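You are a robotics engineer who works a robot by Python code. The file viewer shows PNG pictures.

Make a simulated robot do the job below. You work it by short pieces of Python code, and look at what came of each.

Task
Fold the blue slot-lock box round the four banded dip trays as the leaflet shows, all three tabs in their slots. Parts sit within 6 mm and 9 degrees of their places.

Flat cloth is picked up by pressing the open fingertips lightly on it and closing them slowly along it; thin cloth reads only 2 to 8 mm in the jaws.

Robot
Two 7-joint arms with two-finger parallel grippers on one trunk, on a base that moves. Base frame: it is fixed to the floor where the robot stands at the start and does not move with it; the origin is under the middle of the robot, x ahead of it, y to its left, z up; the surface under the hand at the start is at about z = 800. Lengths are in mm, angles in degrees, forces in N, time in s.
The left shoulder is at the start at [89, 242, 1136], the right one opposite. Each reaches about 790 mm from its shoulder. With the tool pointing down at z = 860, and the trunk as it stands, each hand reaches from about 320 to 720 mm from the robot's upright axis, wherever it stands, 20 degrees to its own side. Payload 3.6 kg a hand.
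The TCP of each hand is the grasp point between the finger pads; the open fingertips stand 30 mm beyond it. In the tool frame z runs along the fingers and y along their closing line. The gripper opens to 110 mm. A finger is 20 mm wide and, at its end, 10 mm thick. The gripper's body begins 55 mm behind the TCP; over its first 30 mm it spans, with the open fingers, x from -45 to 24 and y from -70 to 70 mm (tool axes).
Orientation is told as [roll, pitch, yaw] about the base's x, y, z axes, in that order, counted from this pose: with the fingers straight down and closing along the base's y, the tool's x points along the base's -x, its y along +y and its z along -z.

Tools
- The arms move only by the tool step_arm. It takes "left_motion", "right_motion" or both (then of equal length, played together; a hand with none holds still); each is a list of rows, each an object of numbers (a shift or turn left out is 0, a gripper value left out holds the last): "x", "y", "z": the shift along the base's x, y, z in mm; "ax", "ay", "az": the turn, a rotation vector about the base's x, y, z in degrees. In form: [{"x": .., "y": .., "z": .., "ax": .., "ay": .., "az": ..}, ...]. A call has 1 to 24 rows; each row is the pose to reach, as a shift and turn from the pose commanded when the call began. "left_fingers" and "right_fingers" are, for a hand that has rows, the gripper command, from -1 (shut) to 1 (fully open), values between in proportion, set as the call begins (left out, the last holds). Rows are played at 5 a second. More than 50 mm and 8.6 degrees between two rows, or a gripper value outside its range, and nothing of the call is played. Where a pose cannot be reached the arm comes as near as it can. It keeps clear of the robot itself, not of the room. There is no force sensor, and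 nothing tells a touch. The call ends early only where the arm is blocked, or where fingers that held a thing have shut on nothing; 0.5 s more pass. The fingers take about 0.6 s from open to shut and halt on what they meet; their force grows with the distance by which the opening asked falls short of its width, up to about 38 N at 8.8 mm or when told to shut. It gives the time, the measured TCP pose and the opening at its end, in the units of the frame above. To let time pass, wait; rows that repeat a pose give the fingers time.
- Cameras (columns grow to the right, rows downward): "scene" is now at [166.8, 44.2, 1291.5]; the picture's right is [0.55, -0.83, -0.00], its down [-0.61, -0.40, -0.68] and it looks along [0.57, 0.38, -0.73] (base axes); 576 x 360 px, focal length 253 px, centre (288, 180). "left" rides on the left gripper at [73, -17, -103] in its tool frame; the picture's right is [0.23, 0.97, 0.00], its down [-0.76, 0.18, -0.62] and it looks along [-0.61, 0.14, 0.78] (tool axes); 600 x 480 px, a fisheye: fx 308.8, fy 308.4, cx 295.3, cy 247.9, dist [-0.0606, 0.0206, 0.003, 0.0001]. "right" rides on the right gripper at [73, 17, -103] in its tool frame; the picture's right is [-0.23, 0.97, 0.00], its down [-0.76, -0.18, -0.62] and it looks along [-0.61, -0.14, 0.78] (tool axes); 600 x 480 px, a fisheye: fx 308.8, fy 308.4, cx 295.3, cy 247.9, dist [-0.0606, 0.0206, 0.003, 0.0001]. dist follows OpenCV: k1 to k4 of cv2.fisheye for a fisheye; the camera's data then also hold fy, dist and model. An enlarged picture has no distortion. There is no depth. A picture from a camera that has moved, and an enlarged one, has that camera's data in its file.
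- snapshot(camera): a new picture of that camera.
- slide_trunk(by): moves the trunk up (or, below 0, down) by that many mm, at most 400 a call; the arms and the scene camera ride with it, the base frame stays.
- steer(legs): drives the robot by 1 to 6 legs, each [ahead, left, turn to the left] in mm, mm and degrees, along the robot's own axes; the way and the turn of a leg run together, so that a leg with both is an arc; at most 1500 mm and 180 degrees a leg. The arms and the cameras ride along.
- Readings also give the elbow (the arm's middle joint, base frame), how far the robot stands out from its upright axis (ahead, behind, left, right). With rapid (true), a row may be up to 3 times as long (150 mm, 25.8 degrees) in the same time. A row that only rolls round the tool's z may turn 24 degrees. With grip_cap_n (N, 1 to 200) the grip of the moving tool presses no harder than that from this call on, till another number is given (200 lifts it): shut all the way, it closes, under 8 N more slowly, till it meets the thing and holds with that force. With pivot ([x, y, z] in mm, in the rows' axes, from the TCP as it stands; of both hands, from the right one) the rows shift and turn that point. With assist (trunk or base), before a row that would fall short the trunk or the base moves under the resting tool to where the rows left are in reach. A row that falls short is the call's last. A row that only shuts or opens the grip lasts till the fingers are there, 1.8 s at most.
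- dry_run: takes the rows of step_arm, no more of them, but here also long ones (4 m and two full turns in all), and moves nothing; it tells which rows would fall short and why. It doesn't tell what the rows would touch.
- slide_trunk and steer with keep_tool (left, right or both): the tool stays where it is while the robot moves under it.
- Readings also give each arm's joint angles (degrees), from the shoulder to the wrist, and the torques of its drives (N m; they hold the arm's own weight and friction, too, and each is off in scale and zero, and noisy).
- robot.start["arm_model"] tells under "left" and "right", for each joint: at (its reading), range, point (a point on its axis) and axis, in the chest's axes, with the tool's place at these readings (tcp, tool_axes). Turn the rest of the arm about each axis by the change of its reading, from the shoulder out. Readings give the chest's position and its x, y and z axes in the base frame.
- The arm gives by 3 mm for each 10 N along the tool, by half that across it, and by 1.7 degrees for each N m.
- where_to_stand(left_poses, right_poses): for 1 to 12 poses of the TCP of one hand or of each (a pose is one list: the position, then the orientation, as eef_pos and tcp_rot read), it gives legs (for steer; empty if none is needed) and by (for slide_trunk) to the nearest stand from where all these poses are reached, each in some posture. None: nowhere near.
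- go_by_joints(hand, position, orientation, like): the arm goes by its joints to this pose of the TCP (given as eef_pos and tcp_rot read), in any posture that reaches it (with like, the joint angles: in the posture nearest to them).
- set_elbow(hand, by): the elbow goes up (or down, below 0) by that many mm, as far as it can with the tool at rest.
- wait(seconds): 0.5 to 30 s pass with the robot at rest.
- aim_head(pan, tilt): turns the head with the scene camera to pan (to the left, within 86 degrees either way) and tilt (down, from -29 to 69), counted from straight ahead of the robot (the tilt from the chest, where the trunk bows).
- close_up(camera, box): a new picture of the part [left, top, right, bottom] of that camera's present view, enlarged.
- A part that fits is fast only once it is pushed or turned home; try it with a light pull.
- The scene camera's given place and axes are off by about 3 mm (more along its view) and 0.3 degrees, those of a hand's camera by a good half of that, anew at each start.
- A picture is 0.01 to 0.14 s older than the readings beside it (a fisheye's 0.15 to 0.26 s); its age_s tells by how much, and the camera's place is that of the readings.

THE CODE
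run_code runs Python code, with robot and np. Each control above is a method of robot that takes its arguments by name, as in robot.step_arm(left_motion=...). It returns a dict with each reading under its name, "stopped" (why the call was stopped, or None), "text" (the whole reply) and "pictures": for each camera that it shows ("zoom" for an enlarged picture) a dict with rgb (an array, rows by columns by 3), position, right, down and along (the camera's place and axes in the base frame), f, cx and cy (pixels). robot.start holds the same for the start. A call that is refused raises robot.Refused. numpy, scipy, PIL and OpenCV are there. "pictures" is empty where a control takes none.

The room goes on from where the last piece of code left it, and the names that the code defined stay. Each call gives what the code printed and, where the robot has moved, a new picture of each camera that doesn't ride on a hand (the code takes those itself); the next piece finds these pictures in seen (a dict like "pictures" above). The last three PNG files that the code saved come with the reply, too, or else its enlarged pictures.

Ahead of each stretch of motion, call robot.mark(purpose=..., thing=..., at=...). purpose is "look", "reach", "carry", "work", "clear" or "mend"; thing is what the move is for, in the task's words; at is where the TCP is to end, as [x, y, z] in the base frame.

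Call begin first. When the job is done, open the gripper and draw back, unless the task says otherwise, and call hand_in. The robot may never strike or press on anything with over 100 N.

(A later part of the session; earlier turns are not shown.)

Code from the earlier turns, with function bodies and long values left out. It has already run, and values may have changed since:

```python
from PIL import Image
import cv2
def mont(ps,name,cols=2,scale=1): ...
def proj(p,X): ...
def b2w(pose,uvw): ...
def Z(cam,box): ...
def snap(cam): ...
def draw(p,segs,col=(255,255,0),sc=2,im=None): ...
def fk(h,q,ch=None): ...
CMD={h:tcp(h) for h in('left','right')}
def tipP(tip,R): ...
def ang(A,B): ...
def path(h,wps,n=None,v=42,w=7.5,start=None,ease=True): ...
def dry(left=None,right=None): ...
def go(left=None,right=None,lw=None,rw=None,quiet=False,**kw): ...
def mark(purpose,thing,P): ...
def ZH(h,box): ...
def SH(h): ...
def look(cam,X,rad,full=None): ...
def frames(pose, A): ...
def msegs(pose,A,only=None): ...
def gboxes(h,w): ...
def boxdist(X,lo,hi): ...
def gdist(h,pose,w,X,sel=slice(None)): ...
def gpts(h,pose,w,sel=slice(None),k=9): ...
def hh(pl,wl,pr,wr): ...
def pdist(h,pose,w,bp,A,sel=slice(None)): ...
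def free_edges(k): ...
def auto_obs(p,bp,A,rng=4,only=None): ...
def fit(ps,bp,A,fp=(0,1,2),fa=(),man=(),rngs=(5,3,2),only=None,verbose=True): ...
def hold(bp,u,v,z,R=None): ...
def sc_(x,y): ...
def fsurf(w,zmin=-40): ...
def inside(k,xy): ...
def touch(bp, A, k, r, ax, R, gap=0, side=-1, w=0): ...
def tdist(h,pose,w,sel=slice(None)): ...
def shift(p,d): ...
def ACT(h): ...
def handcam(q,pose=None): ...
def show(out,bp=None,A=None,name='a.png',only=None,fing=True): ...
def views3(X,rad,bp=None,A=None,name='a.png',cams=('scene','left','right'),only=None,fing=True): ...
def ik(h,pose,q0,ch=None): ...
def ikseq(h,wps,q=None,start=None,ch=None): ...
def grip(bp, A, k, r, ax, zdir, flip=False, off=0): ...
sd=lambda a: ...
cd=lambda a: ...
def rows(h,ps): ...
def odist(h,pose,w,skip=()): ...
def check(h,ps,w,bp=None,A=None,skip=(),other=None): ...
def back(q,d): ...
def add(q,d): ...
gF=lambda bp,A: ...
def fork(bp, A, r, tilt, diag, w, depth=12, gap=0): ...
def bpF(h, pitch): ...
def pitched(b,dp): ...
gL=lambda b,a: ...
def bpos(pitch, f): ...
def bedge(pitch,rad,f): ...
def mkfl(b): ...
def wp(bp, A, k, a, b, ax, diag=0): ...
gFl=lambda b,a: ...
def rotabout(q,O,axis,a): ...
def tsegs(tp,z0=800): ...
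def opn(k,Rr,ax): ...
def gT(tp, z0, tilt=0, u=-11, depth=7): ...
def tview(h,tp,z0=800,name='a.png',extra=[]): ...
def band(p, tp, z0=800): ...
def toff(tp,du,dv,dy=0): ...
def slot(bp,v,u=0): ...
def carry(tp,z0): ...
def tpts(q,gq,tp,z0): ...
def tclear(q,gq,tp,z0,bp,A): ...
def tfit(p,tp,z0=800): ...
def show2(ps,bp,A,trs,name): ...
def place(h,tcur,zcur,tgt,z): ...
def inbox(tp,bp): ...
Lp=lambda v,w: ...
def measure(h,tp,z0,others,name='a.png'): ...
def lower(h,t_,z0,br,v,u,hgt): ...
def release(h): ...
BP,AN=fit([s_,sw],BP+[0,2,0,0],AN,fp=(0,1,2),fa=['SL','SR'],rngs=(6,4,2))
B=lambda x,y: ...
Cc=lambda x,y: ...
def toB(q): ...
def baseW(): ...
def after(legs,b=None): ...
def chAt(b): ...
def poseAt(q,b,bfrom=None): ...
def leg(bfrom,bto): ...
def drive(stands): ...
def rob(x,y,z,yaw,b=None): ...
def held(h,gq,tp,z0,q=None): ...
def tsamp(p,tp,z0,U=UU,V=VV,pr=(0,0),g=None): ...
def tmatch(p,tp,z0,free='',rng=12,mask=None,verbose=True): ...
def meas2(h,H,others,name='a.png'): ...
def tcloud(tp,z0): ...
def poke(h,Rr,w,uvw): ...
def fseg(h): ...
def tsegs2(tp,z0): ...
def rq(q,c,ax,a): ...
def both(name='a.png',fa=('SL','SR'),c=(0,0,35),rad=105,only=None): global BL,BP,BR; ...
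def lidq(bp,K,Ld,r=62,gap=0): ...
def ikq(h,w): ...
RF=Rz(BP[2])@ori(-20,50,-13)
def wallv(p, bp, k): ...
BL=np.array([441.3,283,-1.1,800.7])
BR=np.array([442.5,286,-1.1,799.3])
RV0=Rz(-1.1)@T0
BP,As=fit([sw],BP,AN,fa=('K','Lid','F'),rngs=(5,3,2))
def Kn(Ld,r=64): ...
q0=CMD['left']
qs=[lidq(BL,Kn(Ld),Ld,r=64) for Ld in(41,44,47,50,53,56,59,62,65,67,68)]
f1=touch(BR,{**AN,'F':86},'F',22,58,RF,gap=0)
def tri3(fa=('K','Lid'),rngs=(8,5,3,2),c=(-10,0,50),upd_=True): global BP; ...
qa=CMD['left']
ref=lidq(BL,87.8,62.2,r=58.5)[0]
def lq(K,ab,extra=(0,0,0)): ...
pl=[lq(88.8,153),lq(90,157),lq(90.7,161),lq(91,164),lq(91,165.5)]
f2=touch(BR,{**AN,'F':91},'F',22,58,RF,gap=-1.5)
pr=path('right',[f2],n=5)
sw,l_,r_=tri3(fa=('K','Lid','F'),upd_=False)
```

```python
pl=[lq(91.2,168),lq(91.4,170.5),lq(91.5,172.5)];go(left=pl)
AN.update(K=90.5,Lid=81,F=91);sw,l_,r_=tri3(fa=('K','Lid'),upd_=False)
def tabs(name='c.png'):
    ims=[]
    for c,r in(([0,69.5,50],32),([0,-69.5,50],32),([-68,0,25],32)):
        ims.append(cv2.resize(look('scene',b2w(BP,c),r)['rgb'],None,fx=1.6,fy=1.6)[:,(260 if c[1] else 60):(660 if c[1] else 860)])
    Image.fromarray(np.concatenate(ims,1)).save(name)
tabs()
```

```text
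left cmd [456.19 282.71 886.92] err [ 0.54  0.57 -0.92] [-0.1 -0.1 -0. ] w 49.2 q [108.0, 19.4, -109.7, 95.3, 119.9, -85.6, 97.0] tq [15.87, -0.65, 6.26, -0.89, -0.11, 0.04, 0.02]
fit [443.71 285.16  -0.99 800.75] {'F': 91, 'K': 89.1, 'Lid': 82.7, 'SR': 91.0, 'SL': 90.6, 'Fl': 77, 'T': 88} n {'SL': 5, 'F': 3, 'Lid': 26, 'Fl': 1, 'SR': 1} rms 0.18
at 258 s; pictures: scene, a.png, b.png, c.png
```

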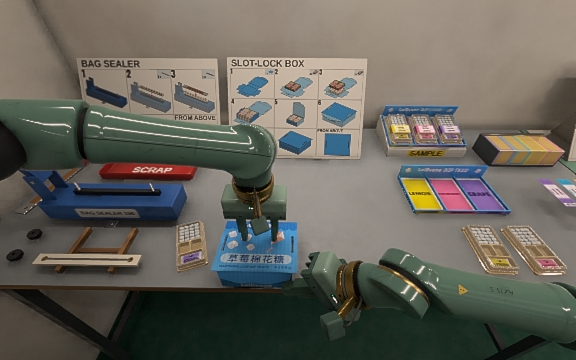

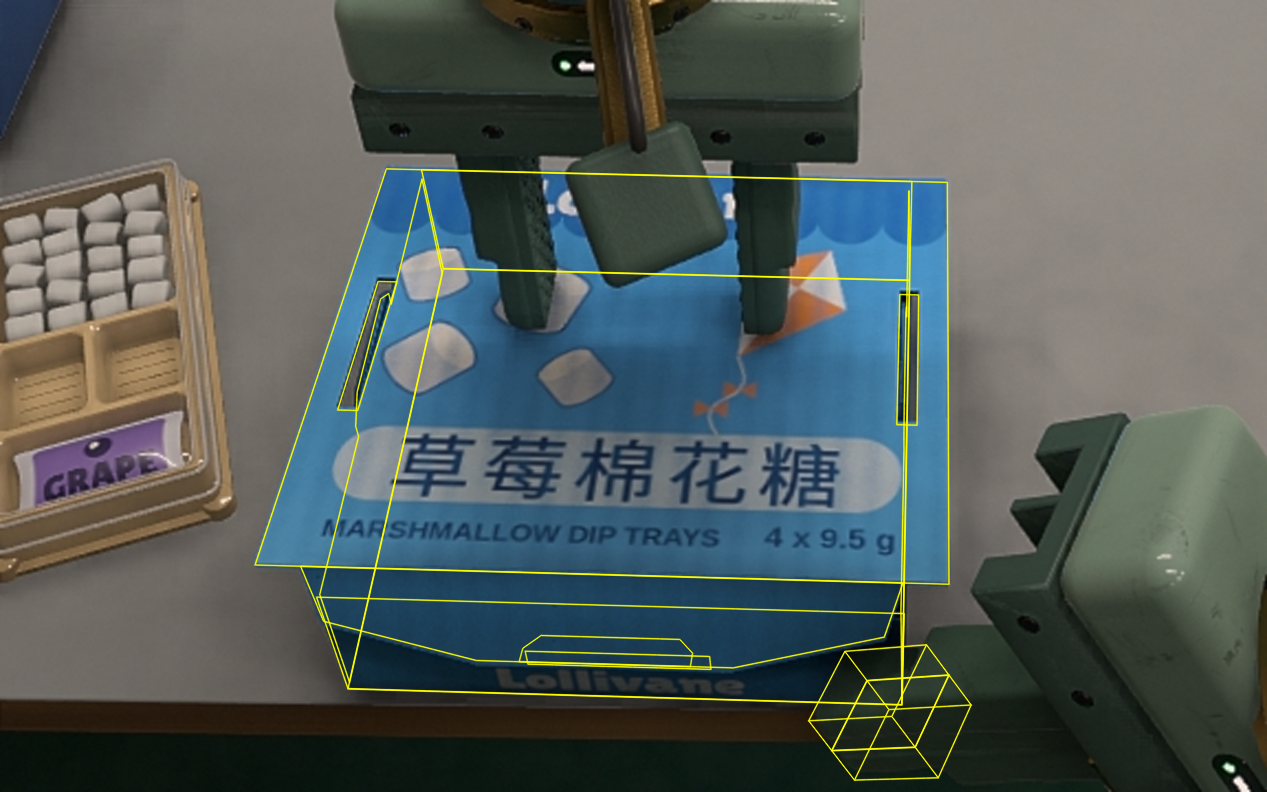

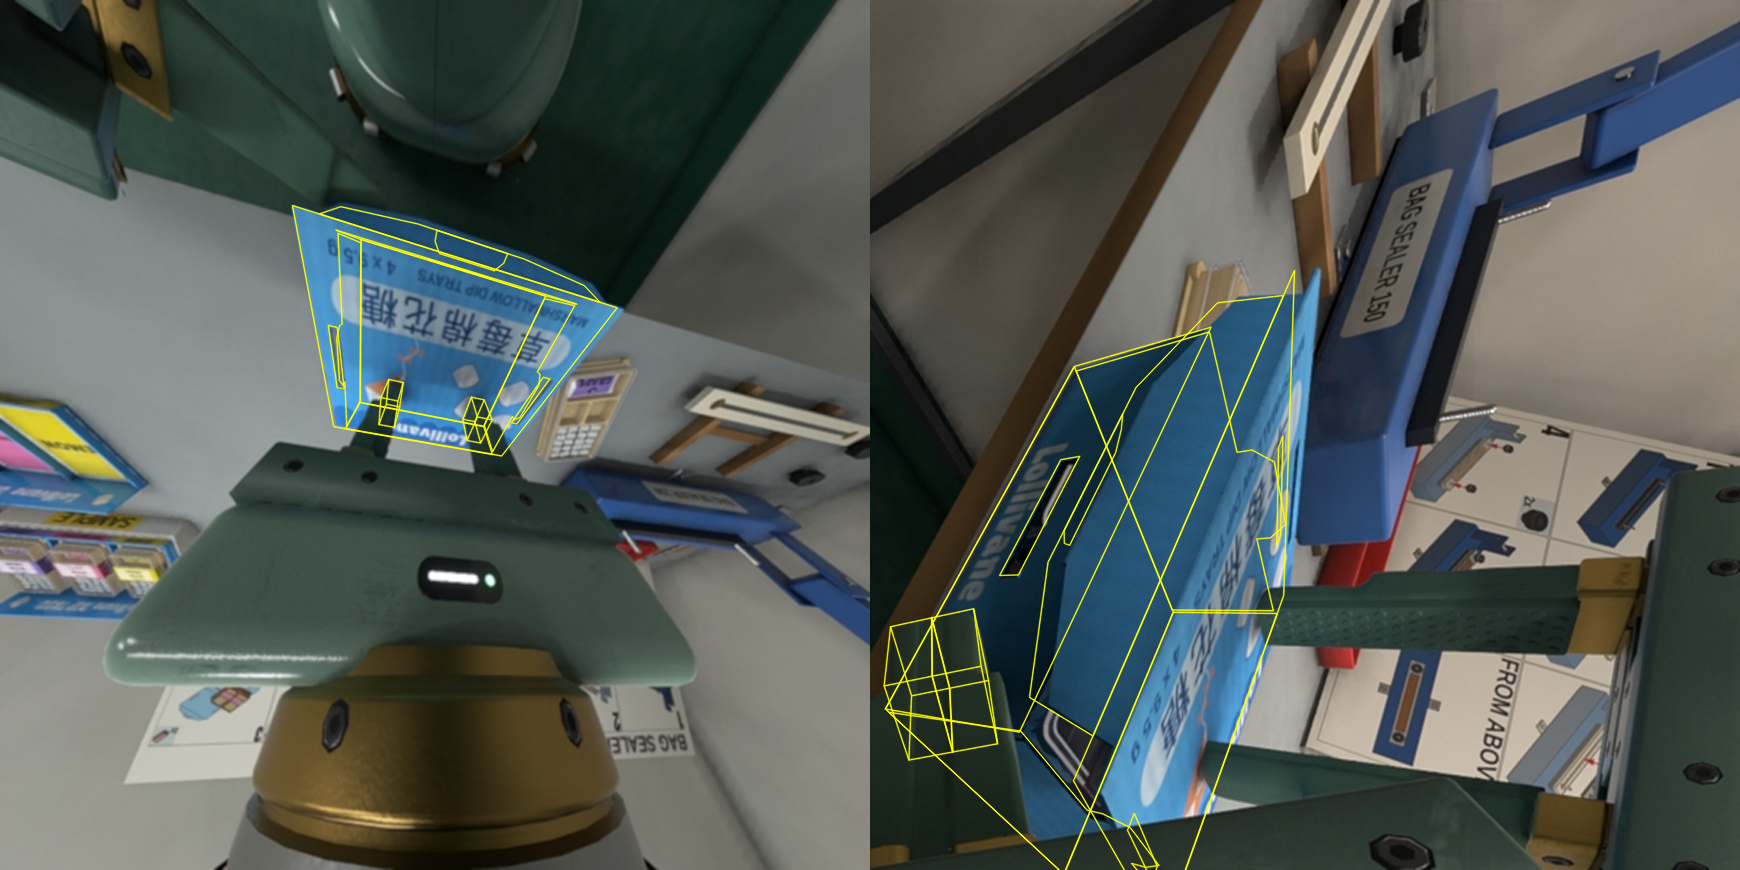

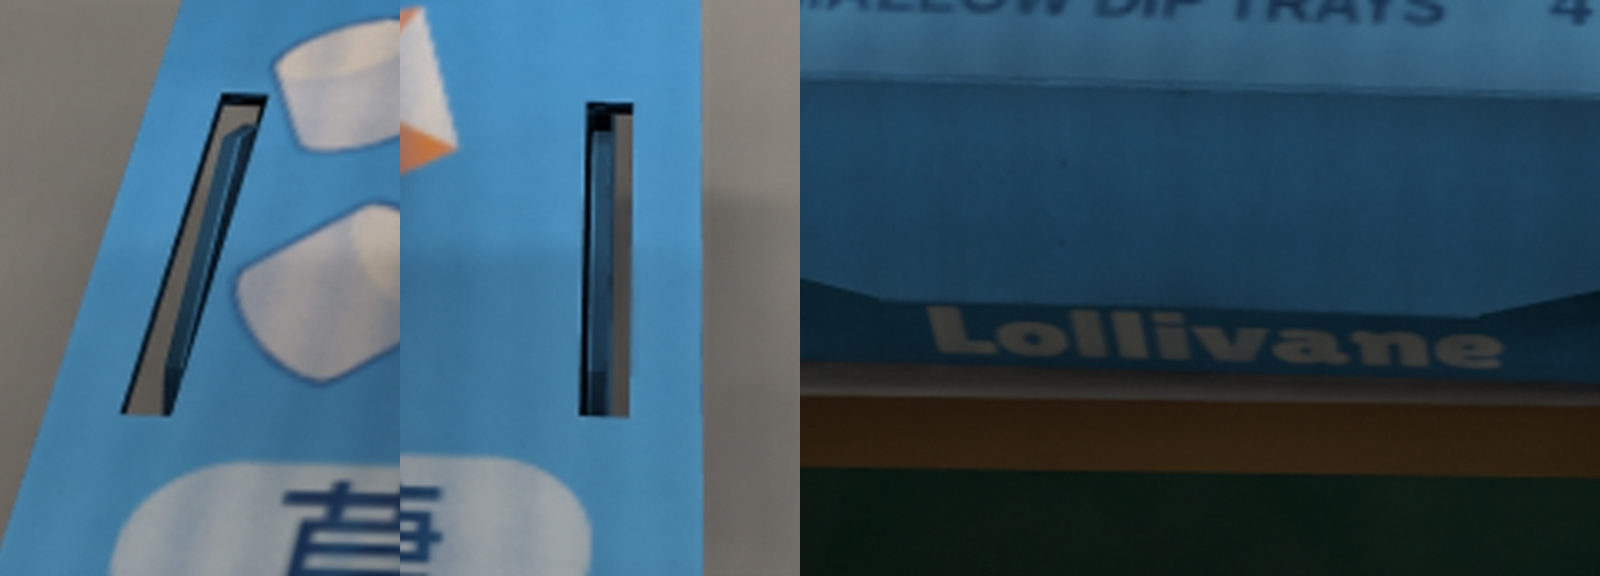

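```python
q=CMD['left'];qr=CMD['right'];AS={**AN,'K':91,'Lid':89,'F':88,'Fl':77}
p0=touch(BR,AS,'Fl',17,-47,RF,gap=5);print(p0[0]-qr[0],touch.c)
pl=[add(q,[0,0,-.5]),add(q,[-.1,0,-2]),add(q,[-.3,0,-5]),add(q,[-.4,0,-8]),add(q,[-.4,0,-10]),add(q,[-.4,0,-11])]
pr=[add(qr,[-6,0,0]),add(qr,[-15,1,1]),(p0[0]+[-2,-4,-5],RF),(p0[0]+[-1,-1,-1],RF),p0,p0]
for a,ab in zip(pr,(170.5,172,175,178,180,180)): print(pdist('right',a,0,BR,{**AS,'Lid':ab-91})['Fl'],end=' ')
mark('work','lid of the box',pl[-1][0]);go(left=pl,right=pr)
AN.update(AS);sw,l_,r_=tri3(fa=('K','Lid'),upd_=False);tabs()
```

```text
[-13.21  11.26  10.34] [  7.92 -45.4 ]
7.6 10.6 4.2 4.8 5.5 5.5 left cmd [455.79 282.71 875.92] err [ 0.07  1.07 -0.12] [-0.1 -0.2 -0. ] w 49.4 q [107.0, 19.5, -110.0, 95.1, 118.5, -84.9, 96.9] tq [14.22, -0.64, 4.93, -0.47, -0.05, 0.07, -0.02]
right cmd [345.71 218.47 850.62] err [0.52 1.02 0.28] [-0.01 -0.15 -0.02] w 0.0 q [56.2, 40.5, -78.0, 128.4, -153.7, 53.0, -79.3] tq [9.12, 1.48, 4.55, 2.72, 0.07, -0.97, -0.05]
fit [443.95 285.33  -0.99 800.75] {'F': 88, 'K': 91.1, 'Lid': 88.8, 'SR': 91.0, 'SL': 90.6, 'Fl': 77, 'T': 88} n {'SL': 1, 'F': 4, 'Lid': 20, 'Fl': 3, 'SR': 1} rms 0.33
at 259 s; pictures: scene, a.png, b.png, c.png
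```

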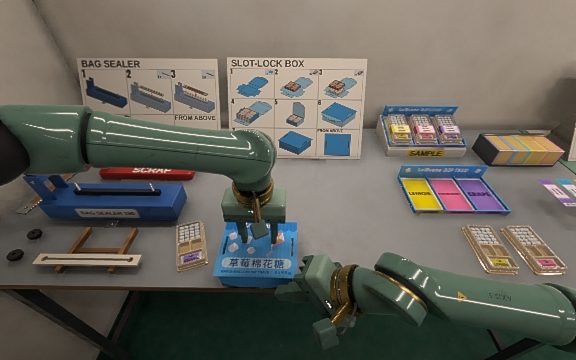

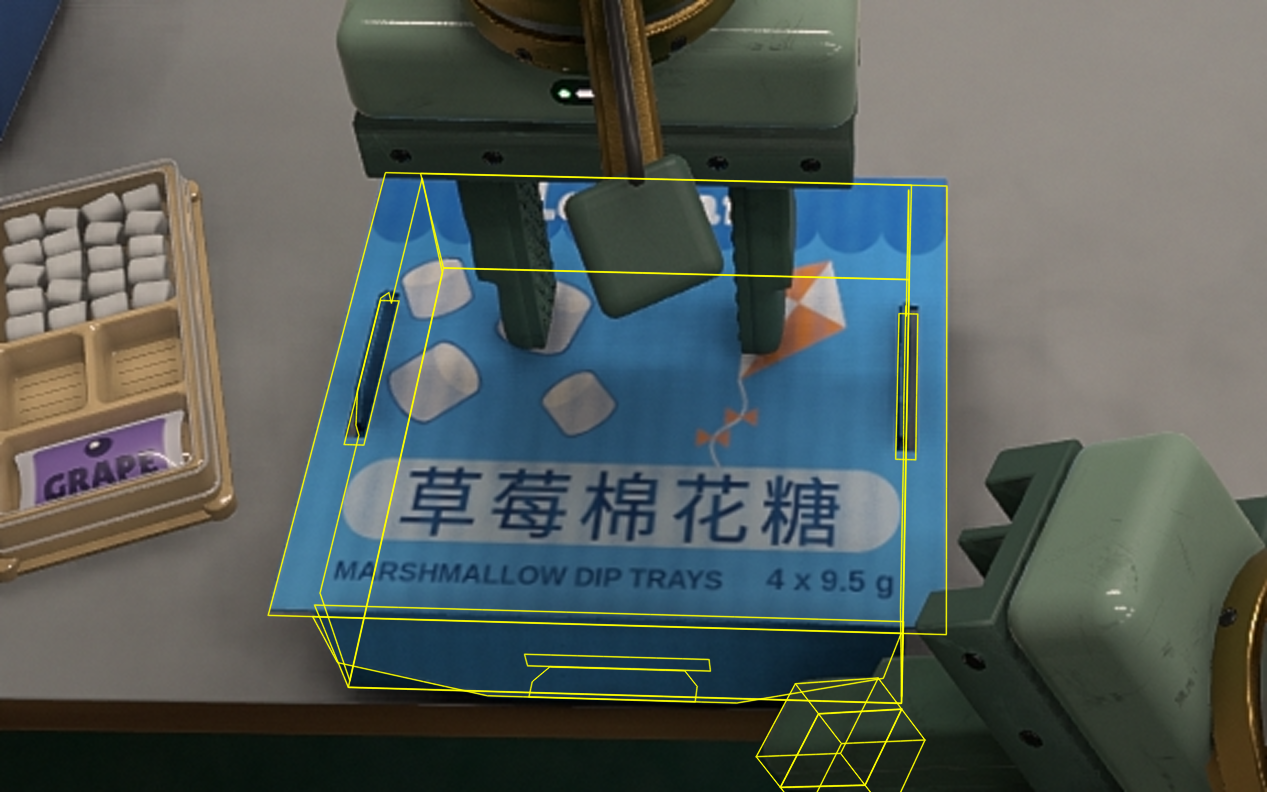

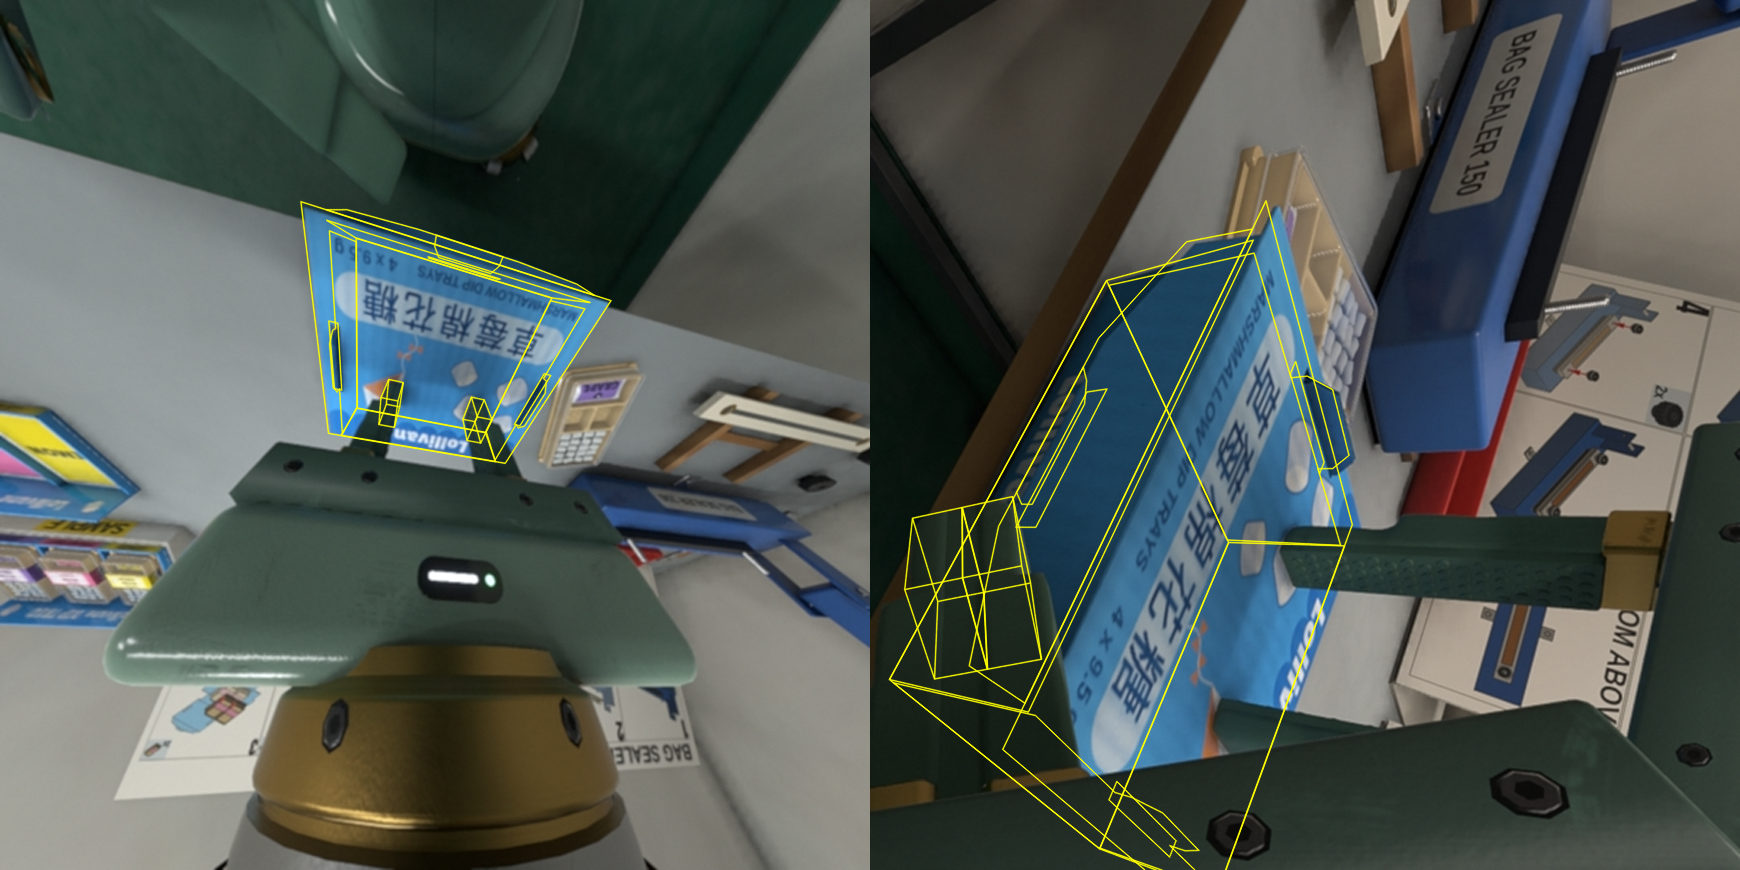

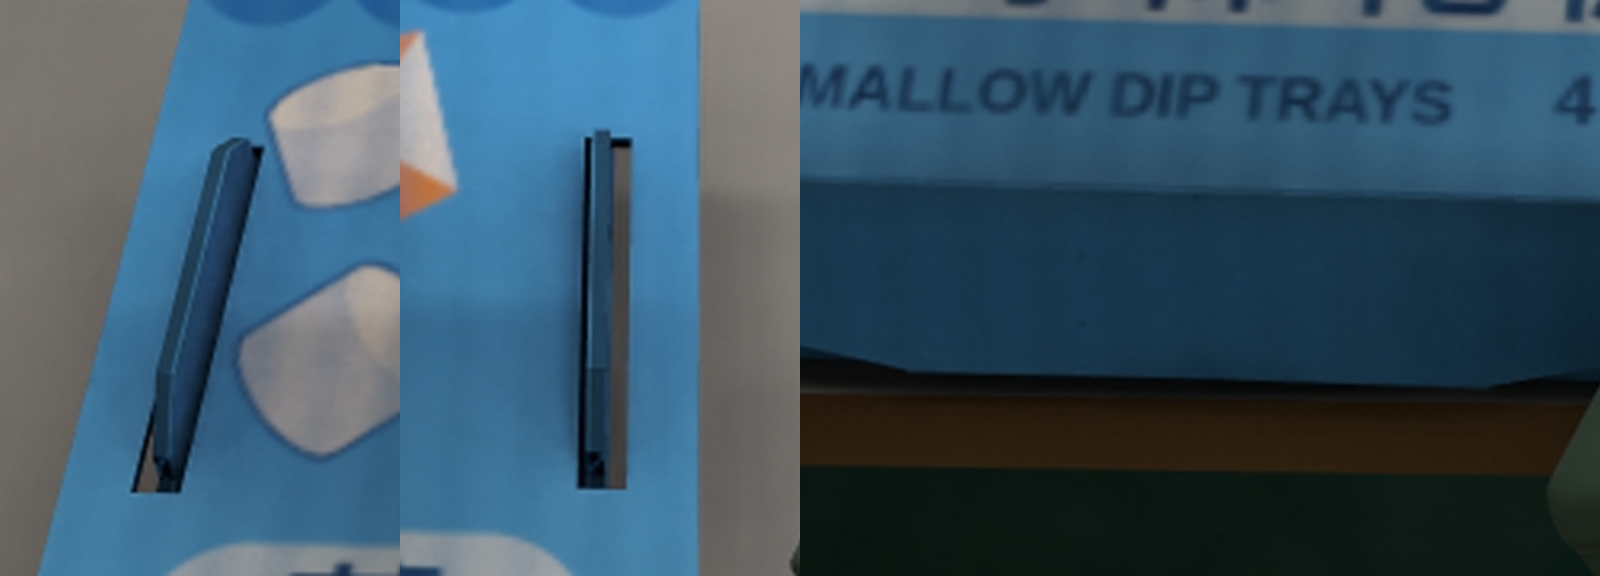

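```python
r_=look('right',b2w(BR,[-50,0,35]),60);br,Ar=fit([r_],BR,{**AN,'K':89.5,'Lid':90},fp=(0,1,2,3),fa=('K','Lid','Fl'),rngs=(3,2,1.2))
bs,As=fit([sw],BP,{**AN,'K':89,'Lid':90.5},fa=('K','Lid','Fl'),rngs=(2,1.5,1.2))
z_=look('right',b2w(BR,[-68,0,20]),25);l3=look('left',b2w(BL,[-68,0,35]),45)
def gam(p,g=.55): return (255*(p['rgb']/255)**g).astype(np.uint8)
mont([draw(r_,msegs(br,Ar),sc=1),gam(z_),gam(l3)],'a.png',cols=3)
```

```text
fit [448.36 290.91   1.55 797.89] {'F': 88, 'K': 89.1, 'Lid': 89.8, 'SR': 91.0, 'SL': 90.6, 'Fl': 67.7, 'T': 88} n {'SL': 4, 'F': 2, 'Lid': 8, 'Fl': 2} rms 0.20
fit [444.34 285.3   -0.92 800.75] {'F': 88, 'K': 89.7, 'Lid': 90.2, 'SR': 91.0, 'SL': 90.6, 'Fl': 80.9, 'T': 88} n {'F': 4, 'Lid': 21, 'Fl': 1} rms 0.11
at 259 s; pictures: a.png
```

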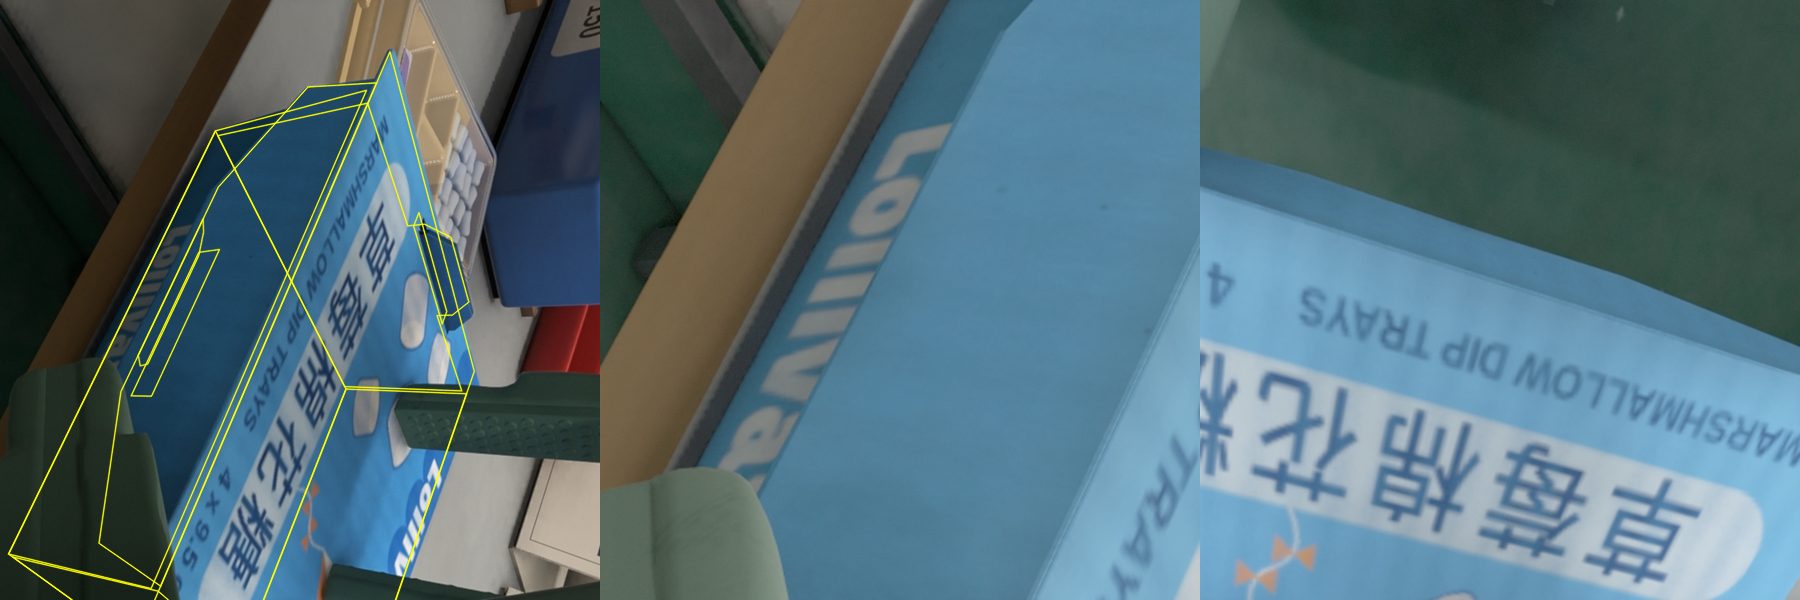

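```python
BP=bs;AN.update(K=89.7,Lid=90.2,Fl=79)
pr=[touch(BR,{**AN,'Fl':a},'Fl',26,-38,RF,gap=g) for a,g in((77,3),(80,0),(85,-.7),(90,-1.3),(93,-1.7))]
print(touch.c,[np.round(a[0]-CMD['right'][0],1).tolist() for a in pr],pdist('right',pr[-1],0,BR,{**AN,'Fl':93,'F':86}),tdist('right',pr[-1],0),hh(CMD['left'],50,pr[-1],0),dry(right=pr))
mark('work','flap and its small tab',pr[-1][0]);go(right=pr)
AN.update(Fl=92);sw,l_,r_=tri3(fa=('K','Lid','Fl'),rngs=(3,2,1.5),upd_=False);tabs()
```

```text
[ 20.21 -36.4 ] [[1.1, 9.0, -9.0], [4.8, 8.9, -10.4], [6.9, 8.9, -11.7], [9.1, 8.8, -12.9], [10.6, 8.8, -13.5]] {'B': 12.4, 'K': 121.1, 'SL': 99.6, 'F': 0.3, 'SR': 12.0, 'Lid': 1.1, 'Fl': -0.6, 'T': 15.5} 12.0 42.311927367204774 every row is in reach
right cmd [356.27 227.27 837.15] err [-1.9   0.11  0.95] [ 0.25 -0.05  0.05] w 0.0 q [55.8, 38.4, -78.5, 124.6, -153.0, 51.0, -80.3] tq [8.57, 2.44, 4.35, 1.46, -0.16, -0.5, 0.04]
fit [445.05 285.29  -0.99 800.75] {'F': 88, 'K': 90.4, 'Lid': 89.9, 'SR': 91.0, 'SL': 90.6, 'Fl': 84.9, 'T': 88} n {'F': 3, 'Lid': 19, 'Fl': 1} rms 0.07
at 260 s; pictures: scene, a.png, b.png, c.png
```

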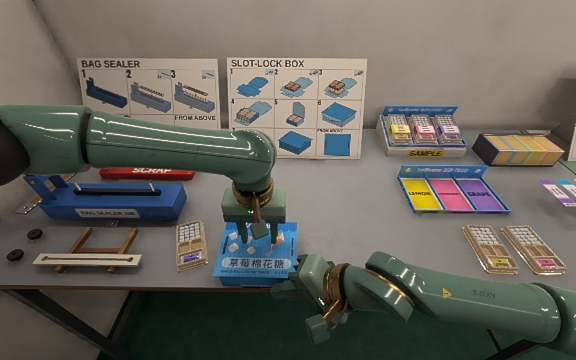

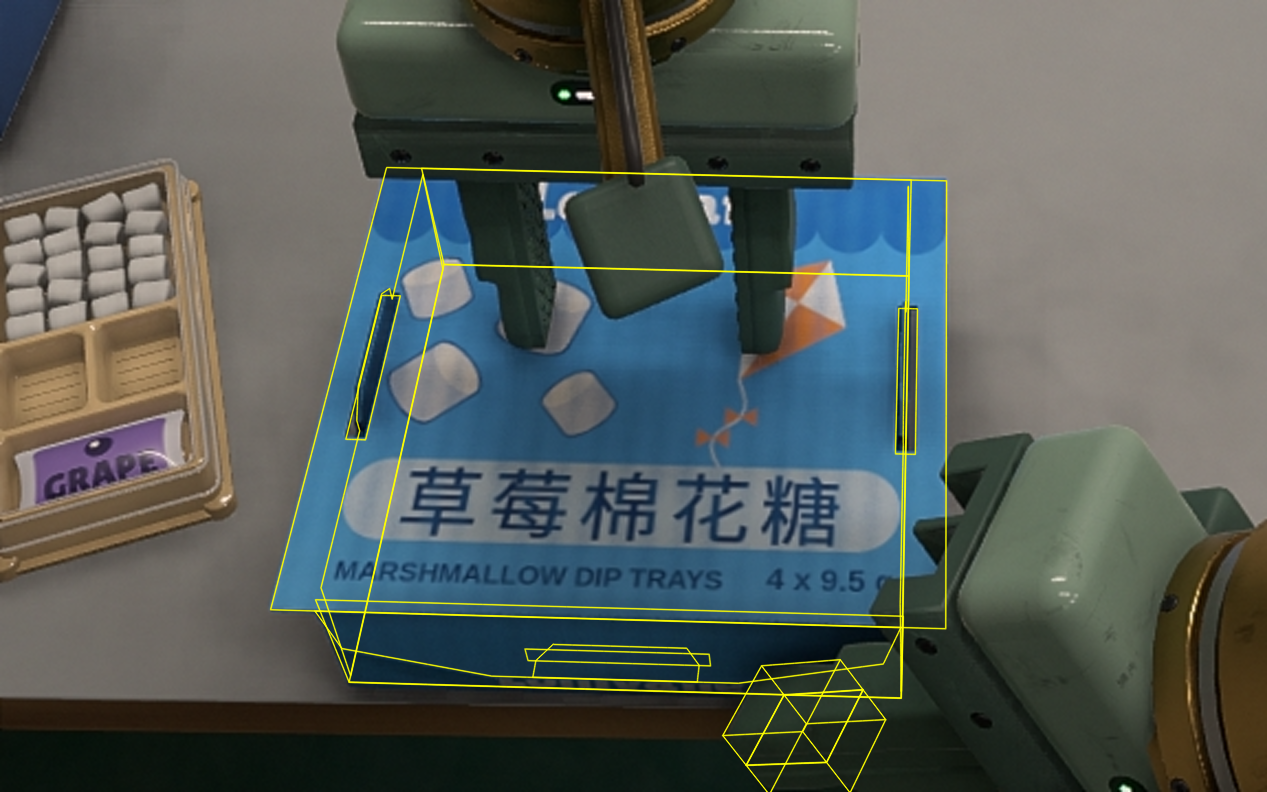

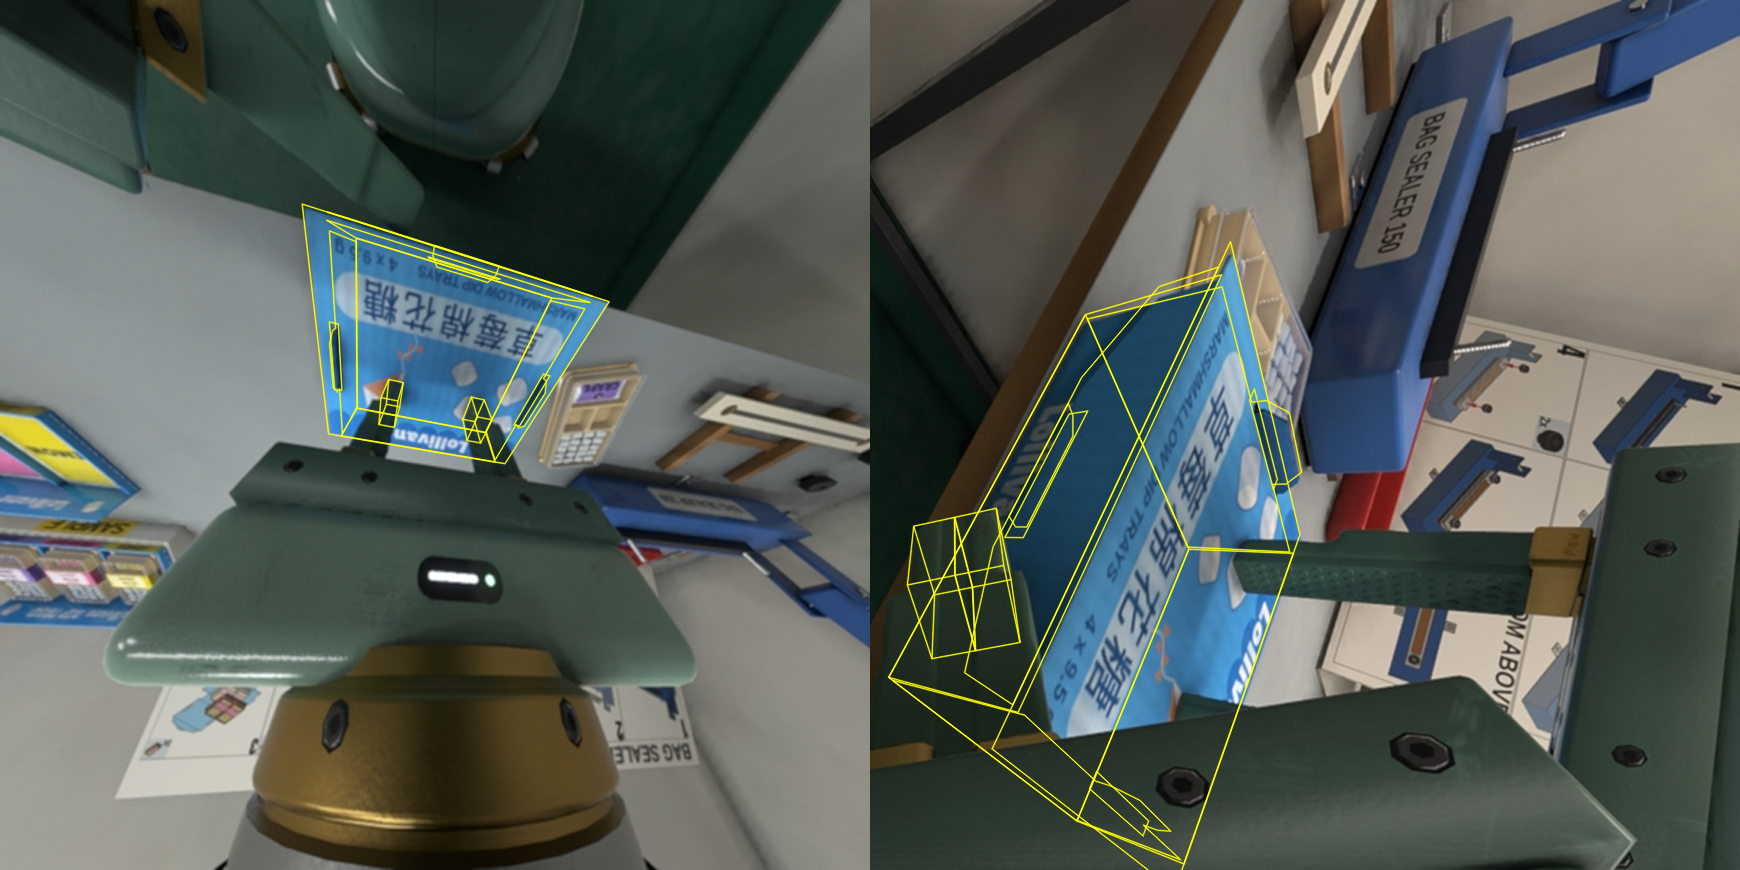

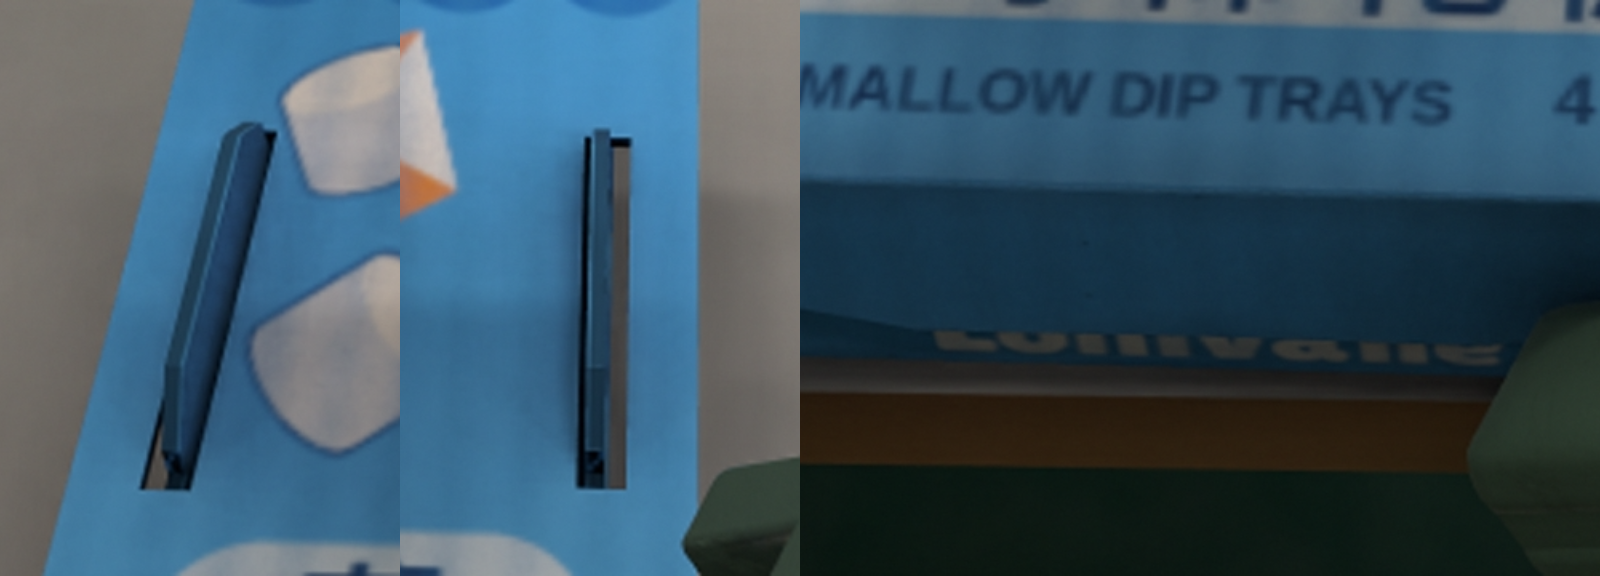

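```python
z_=look('right',b2w(BR,[-68,10,20]),25);z2=look('right',b2w(BR,[-66,66,30]),25);l3=look('left',b2w(BL,[-70,-45,40]),30);z3=look('right',b2w(BR,[-68,-45,38]),25)
s3_=look('scene',b2w(BP,[-66,50,28]),22)
mont([gam(z_),gam(z2),gam(z3),gam(l3),gam(s3_)],'a.png',cols=3)
```

```text
at 260 s; pictures: a.png
```

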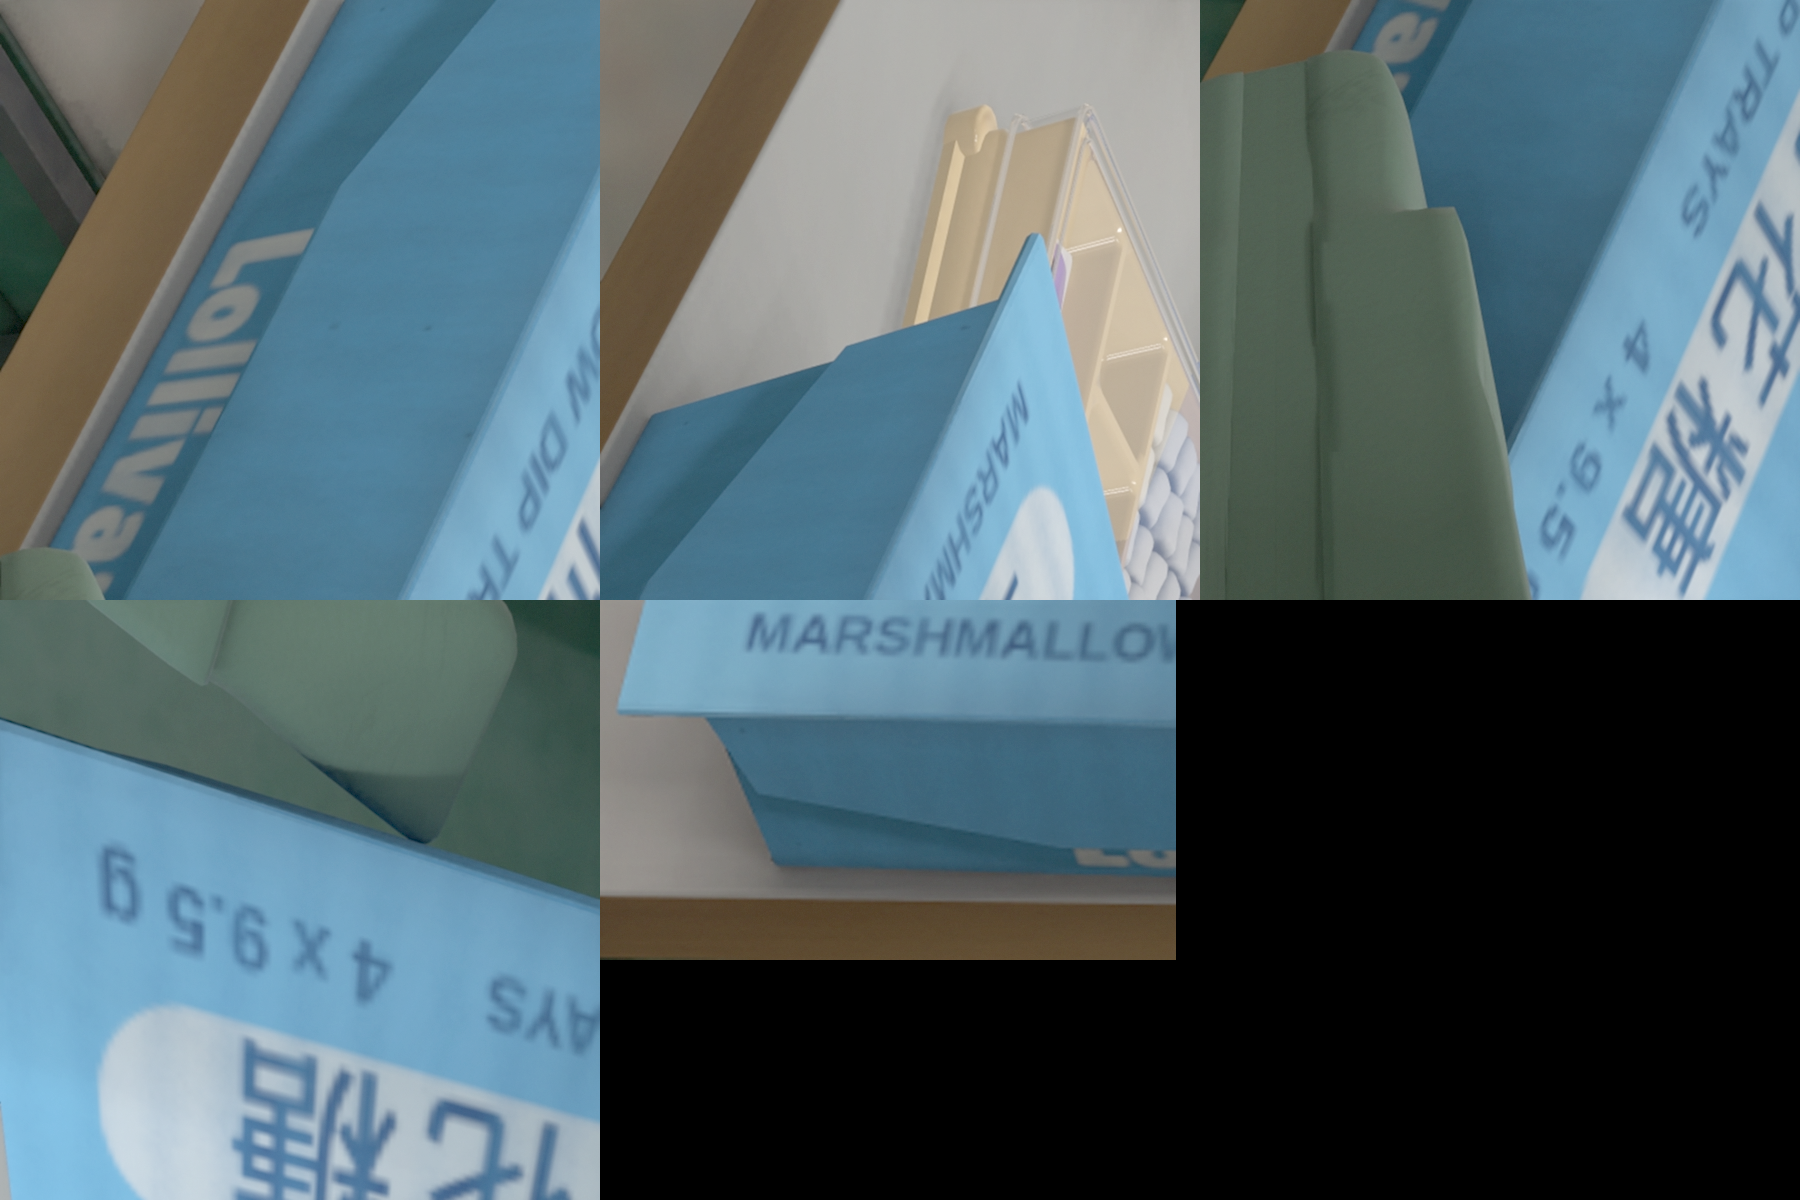

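```python
manS=[(s3_,'Lid',[132.5,79.5,0],(18,113)),(s3_,'Fl',[15.6,65,-.75],(157,193)),(s3_,'Fl',[25.8,30,-.75],(460,247)),(s3_,'F',[0,-69.5,-.75],(173,262))]
b1,A1=fit([],BP,AN,fp=(0,1),fa=('K','Fl'),man=manS,rngs=(1,))
manR=[(z2,'Lid',[132.5,79.5,0],(435,234)),(z2,'Fl',[15.6,65,-.75],(245,346)),(z_,'Fl',[25.8,30,-.75],(338,188)),(z2,'F',[0,-69.5,-.75],(52,414))]
b2,A2=fit([],BR,{**AN,'K':A1['K'],'Lid':180-A1['K']},fp=(0,3),fa=('Fl','Lid'),man=manR,rngs=(1,))
ims=[]
for p_,b_,A_ in((s3_,b1,A1),(z2,b2,A2)):
    sg=[]
    for F_ in(85,91):
        o,M=frames(b_,{**A_,'F':F_})['F'];sg.append((o+M@[0,-69.5,-.75],o+M@[44.8,-69.5,-.75]))
    ims.append(draw({**p_,'rgb':gam(p_)},sg,sc=1.6))
mont(ims,'a.png')
```

```text
fit [445.18 285.44  -0.92 800.75] {'F': 88, 'K': 90.1, 'Lid': 90.2, 'SR': 91.0, 'SL': 90.6, 'Fl': 84.8, 'T': 88} n {'F': 4, 'Lid': 4, 'Fl': 8} rms 0.10
fit [446.3  286.    -1.1  797.36] {'F': 88, 'K': 90.1, 'Lid': 89.9, 'SR': 91.0, 'SL': 90.6, 'Fl': 85.9, 'T': 88} n {'F': 4, 'Lid': 4, 'Fl': 8} rms 0.26
at 260 s; pictures: a.png
```

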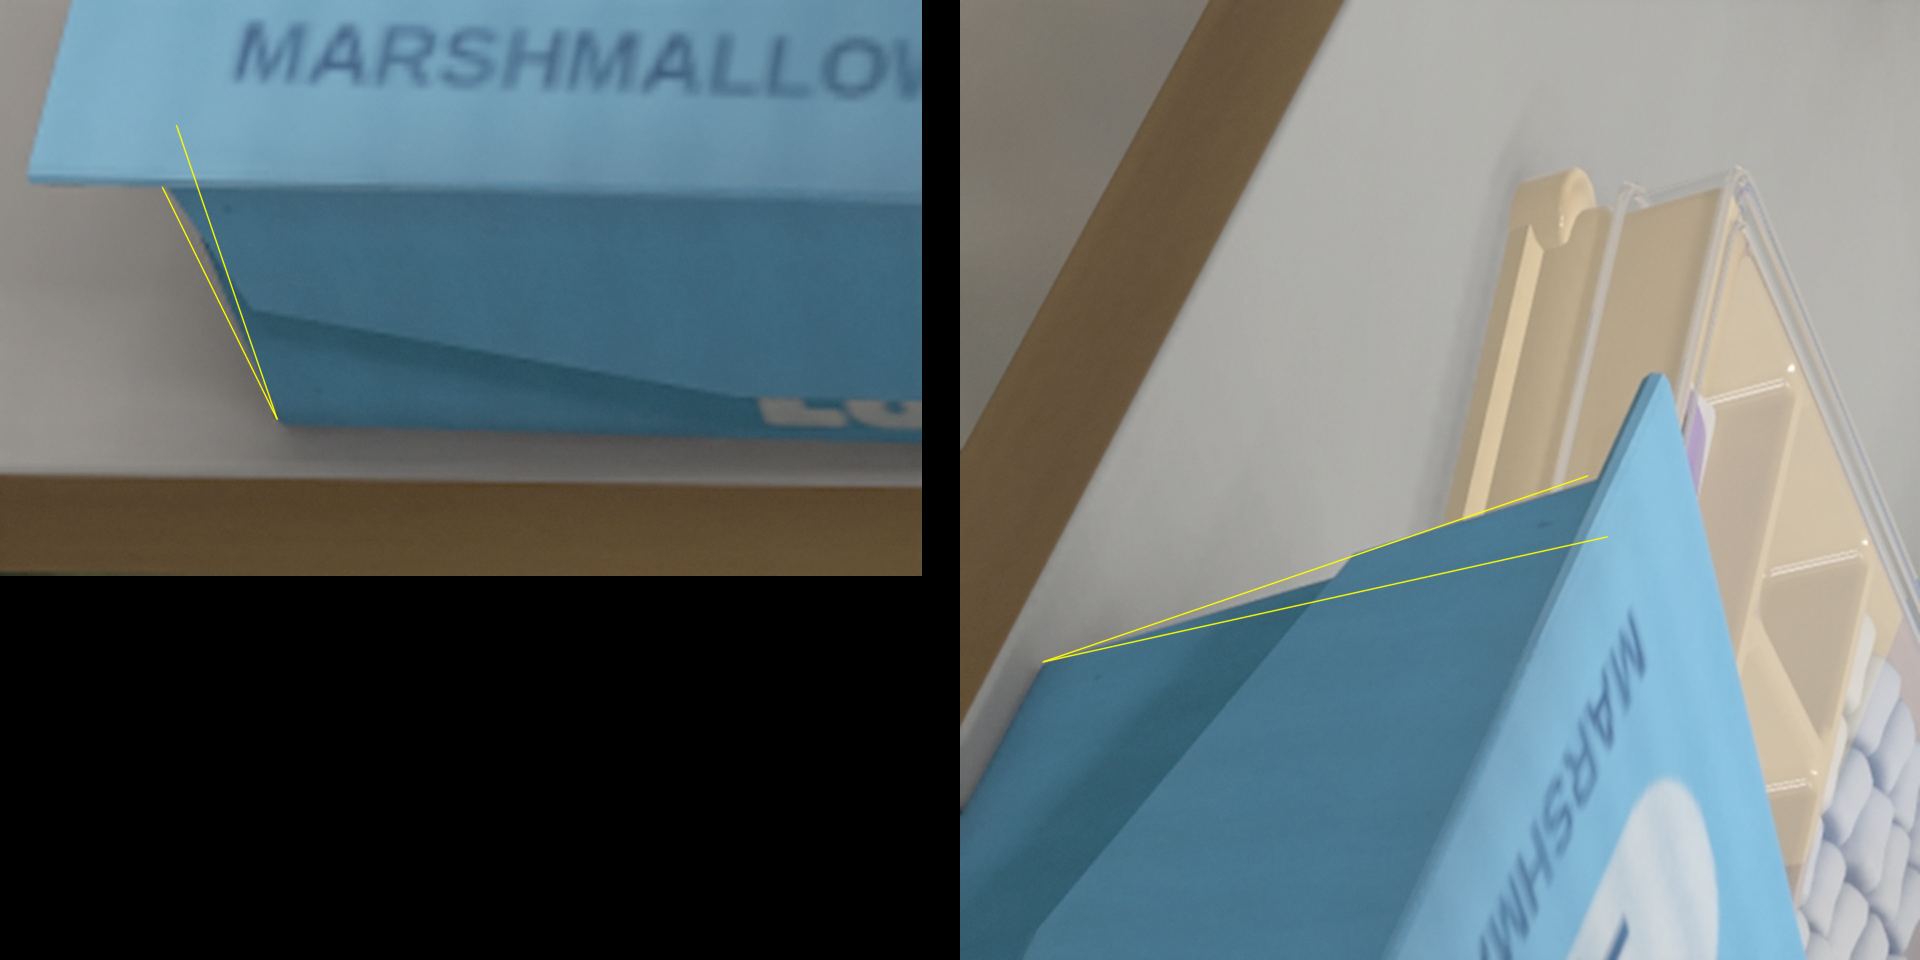

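```python
q=CMD['right'];mark('work','flap and its small tab',q[0]+[3,0,.5]);go(right=[add(q,[1.5,0,.3]),add(q,[3,0,.5])])
def flapview(name='a.png'):
    z2=look('right',b2w(BR,[-66,55,28]),32);l3=look('left',b2w(BL,[-70,-45,40]),30);s3_=Z('scene',SBOX)
    mont([gam(z2),gam(l3),gam(s3_)],name,cols=3);return s3_,z2
c=proj(snap('scene'),b2w(BP,[-66,50,28]));rr=22*253/np.linalg.norm(b2w(BP,[-66,50,28])-s3_['position']);SBOX=[c[0]-rr*1.6,c[1]-rr,c[0]+rr*1.6,c[1]+rr]
s4_,z4=flapview()
```

```text
right cmd [359.27 227.27 837.65] err [-4.13 -0.56  1.85] [0.2  0.08 0.17] w 0.0 q [56.2, 38.3, -78.5, 124.1, -152.1, 50.8, -80.7] tq [10.56, 1.05, 4.8, 1.22, -0.4, -0.96, 0.0]
at 261 s; pictures: scene, a.png
```

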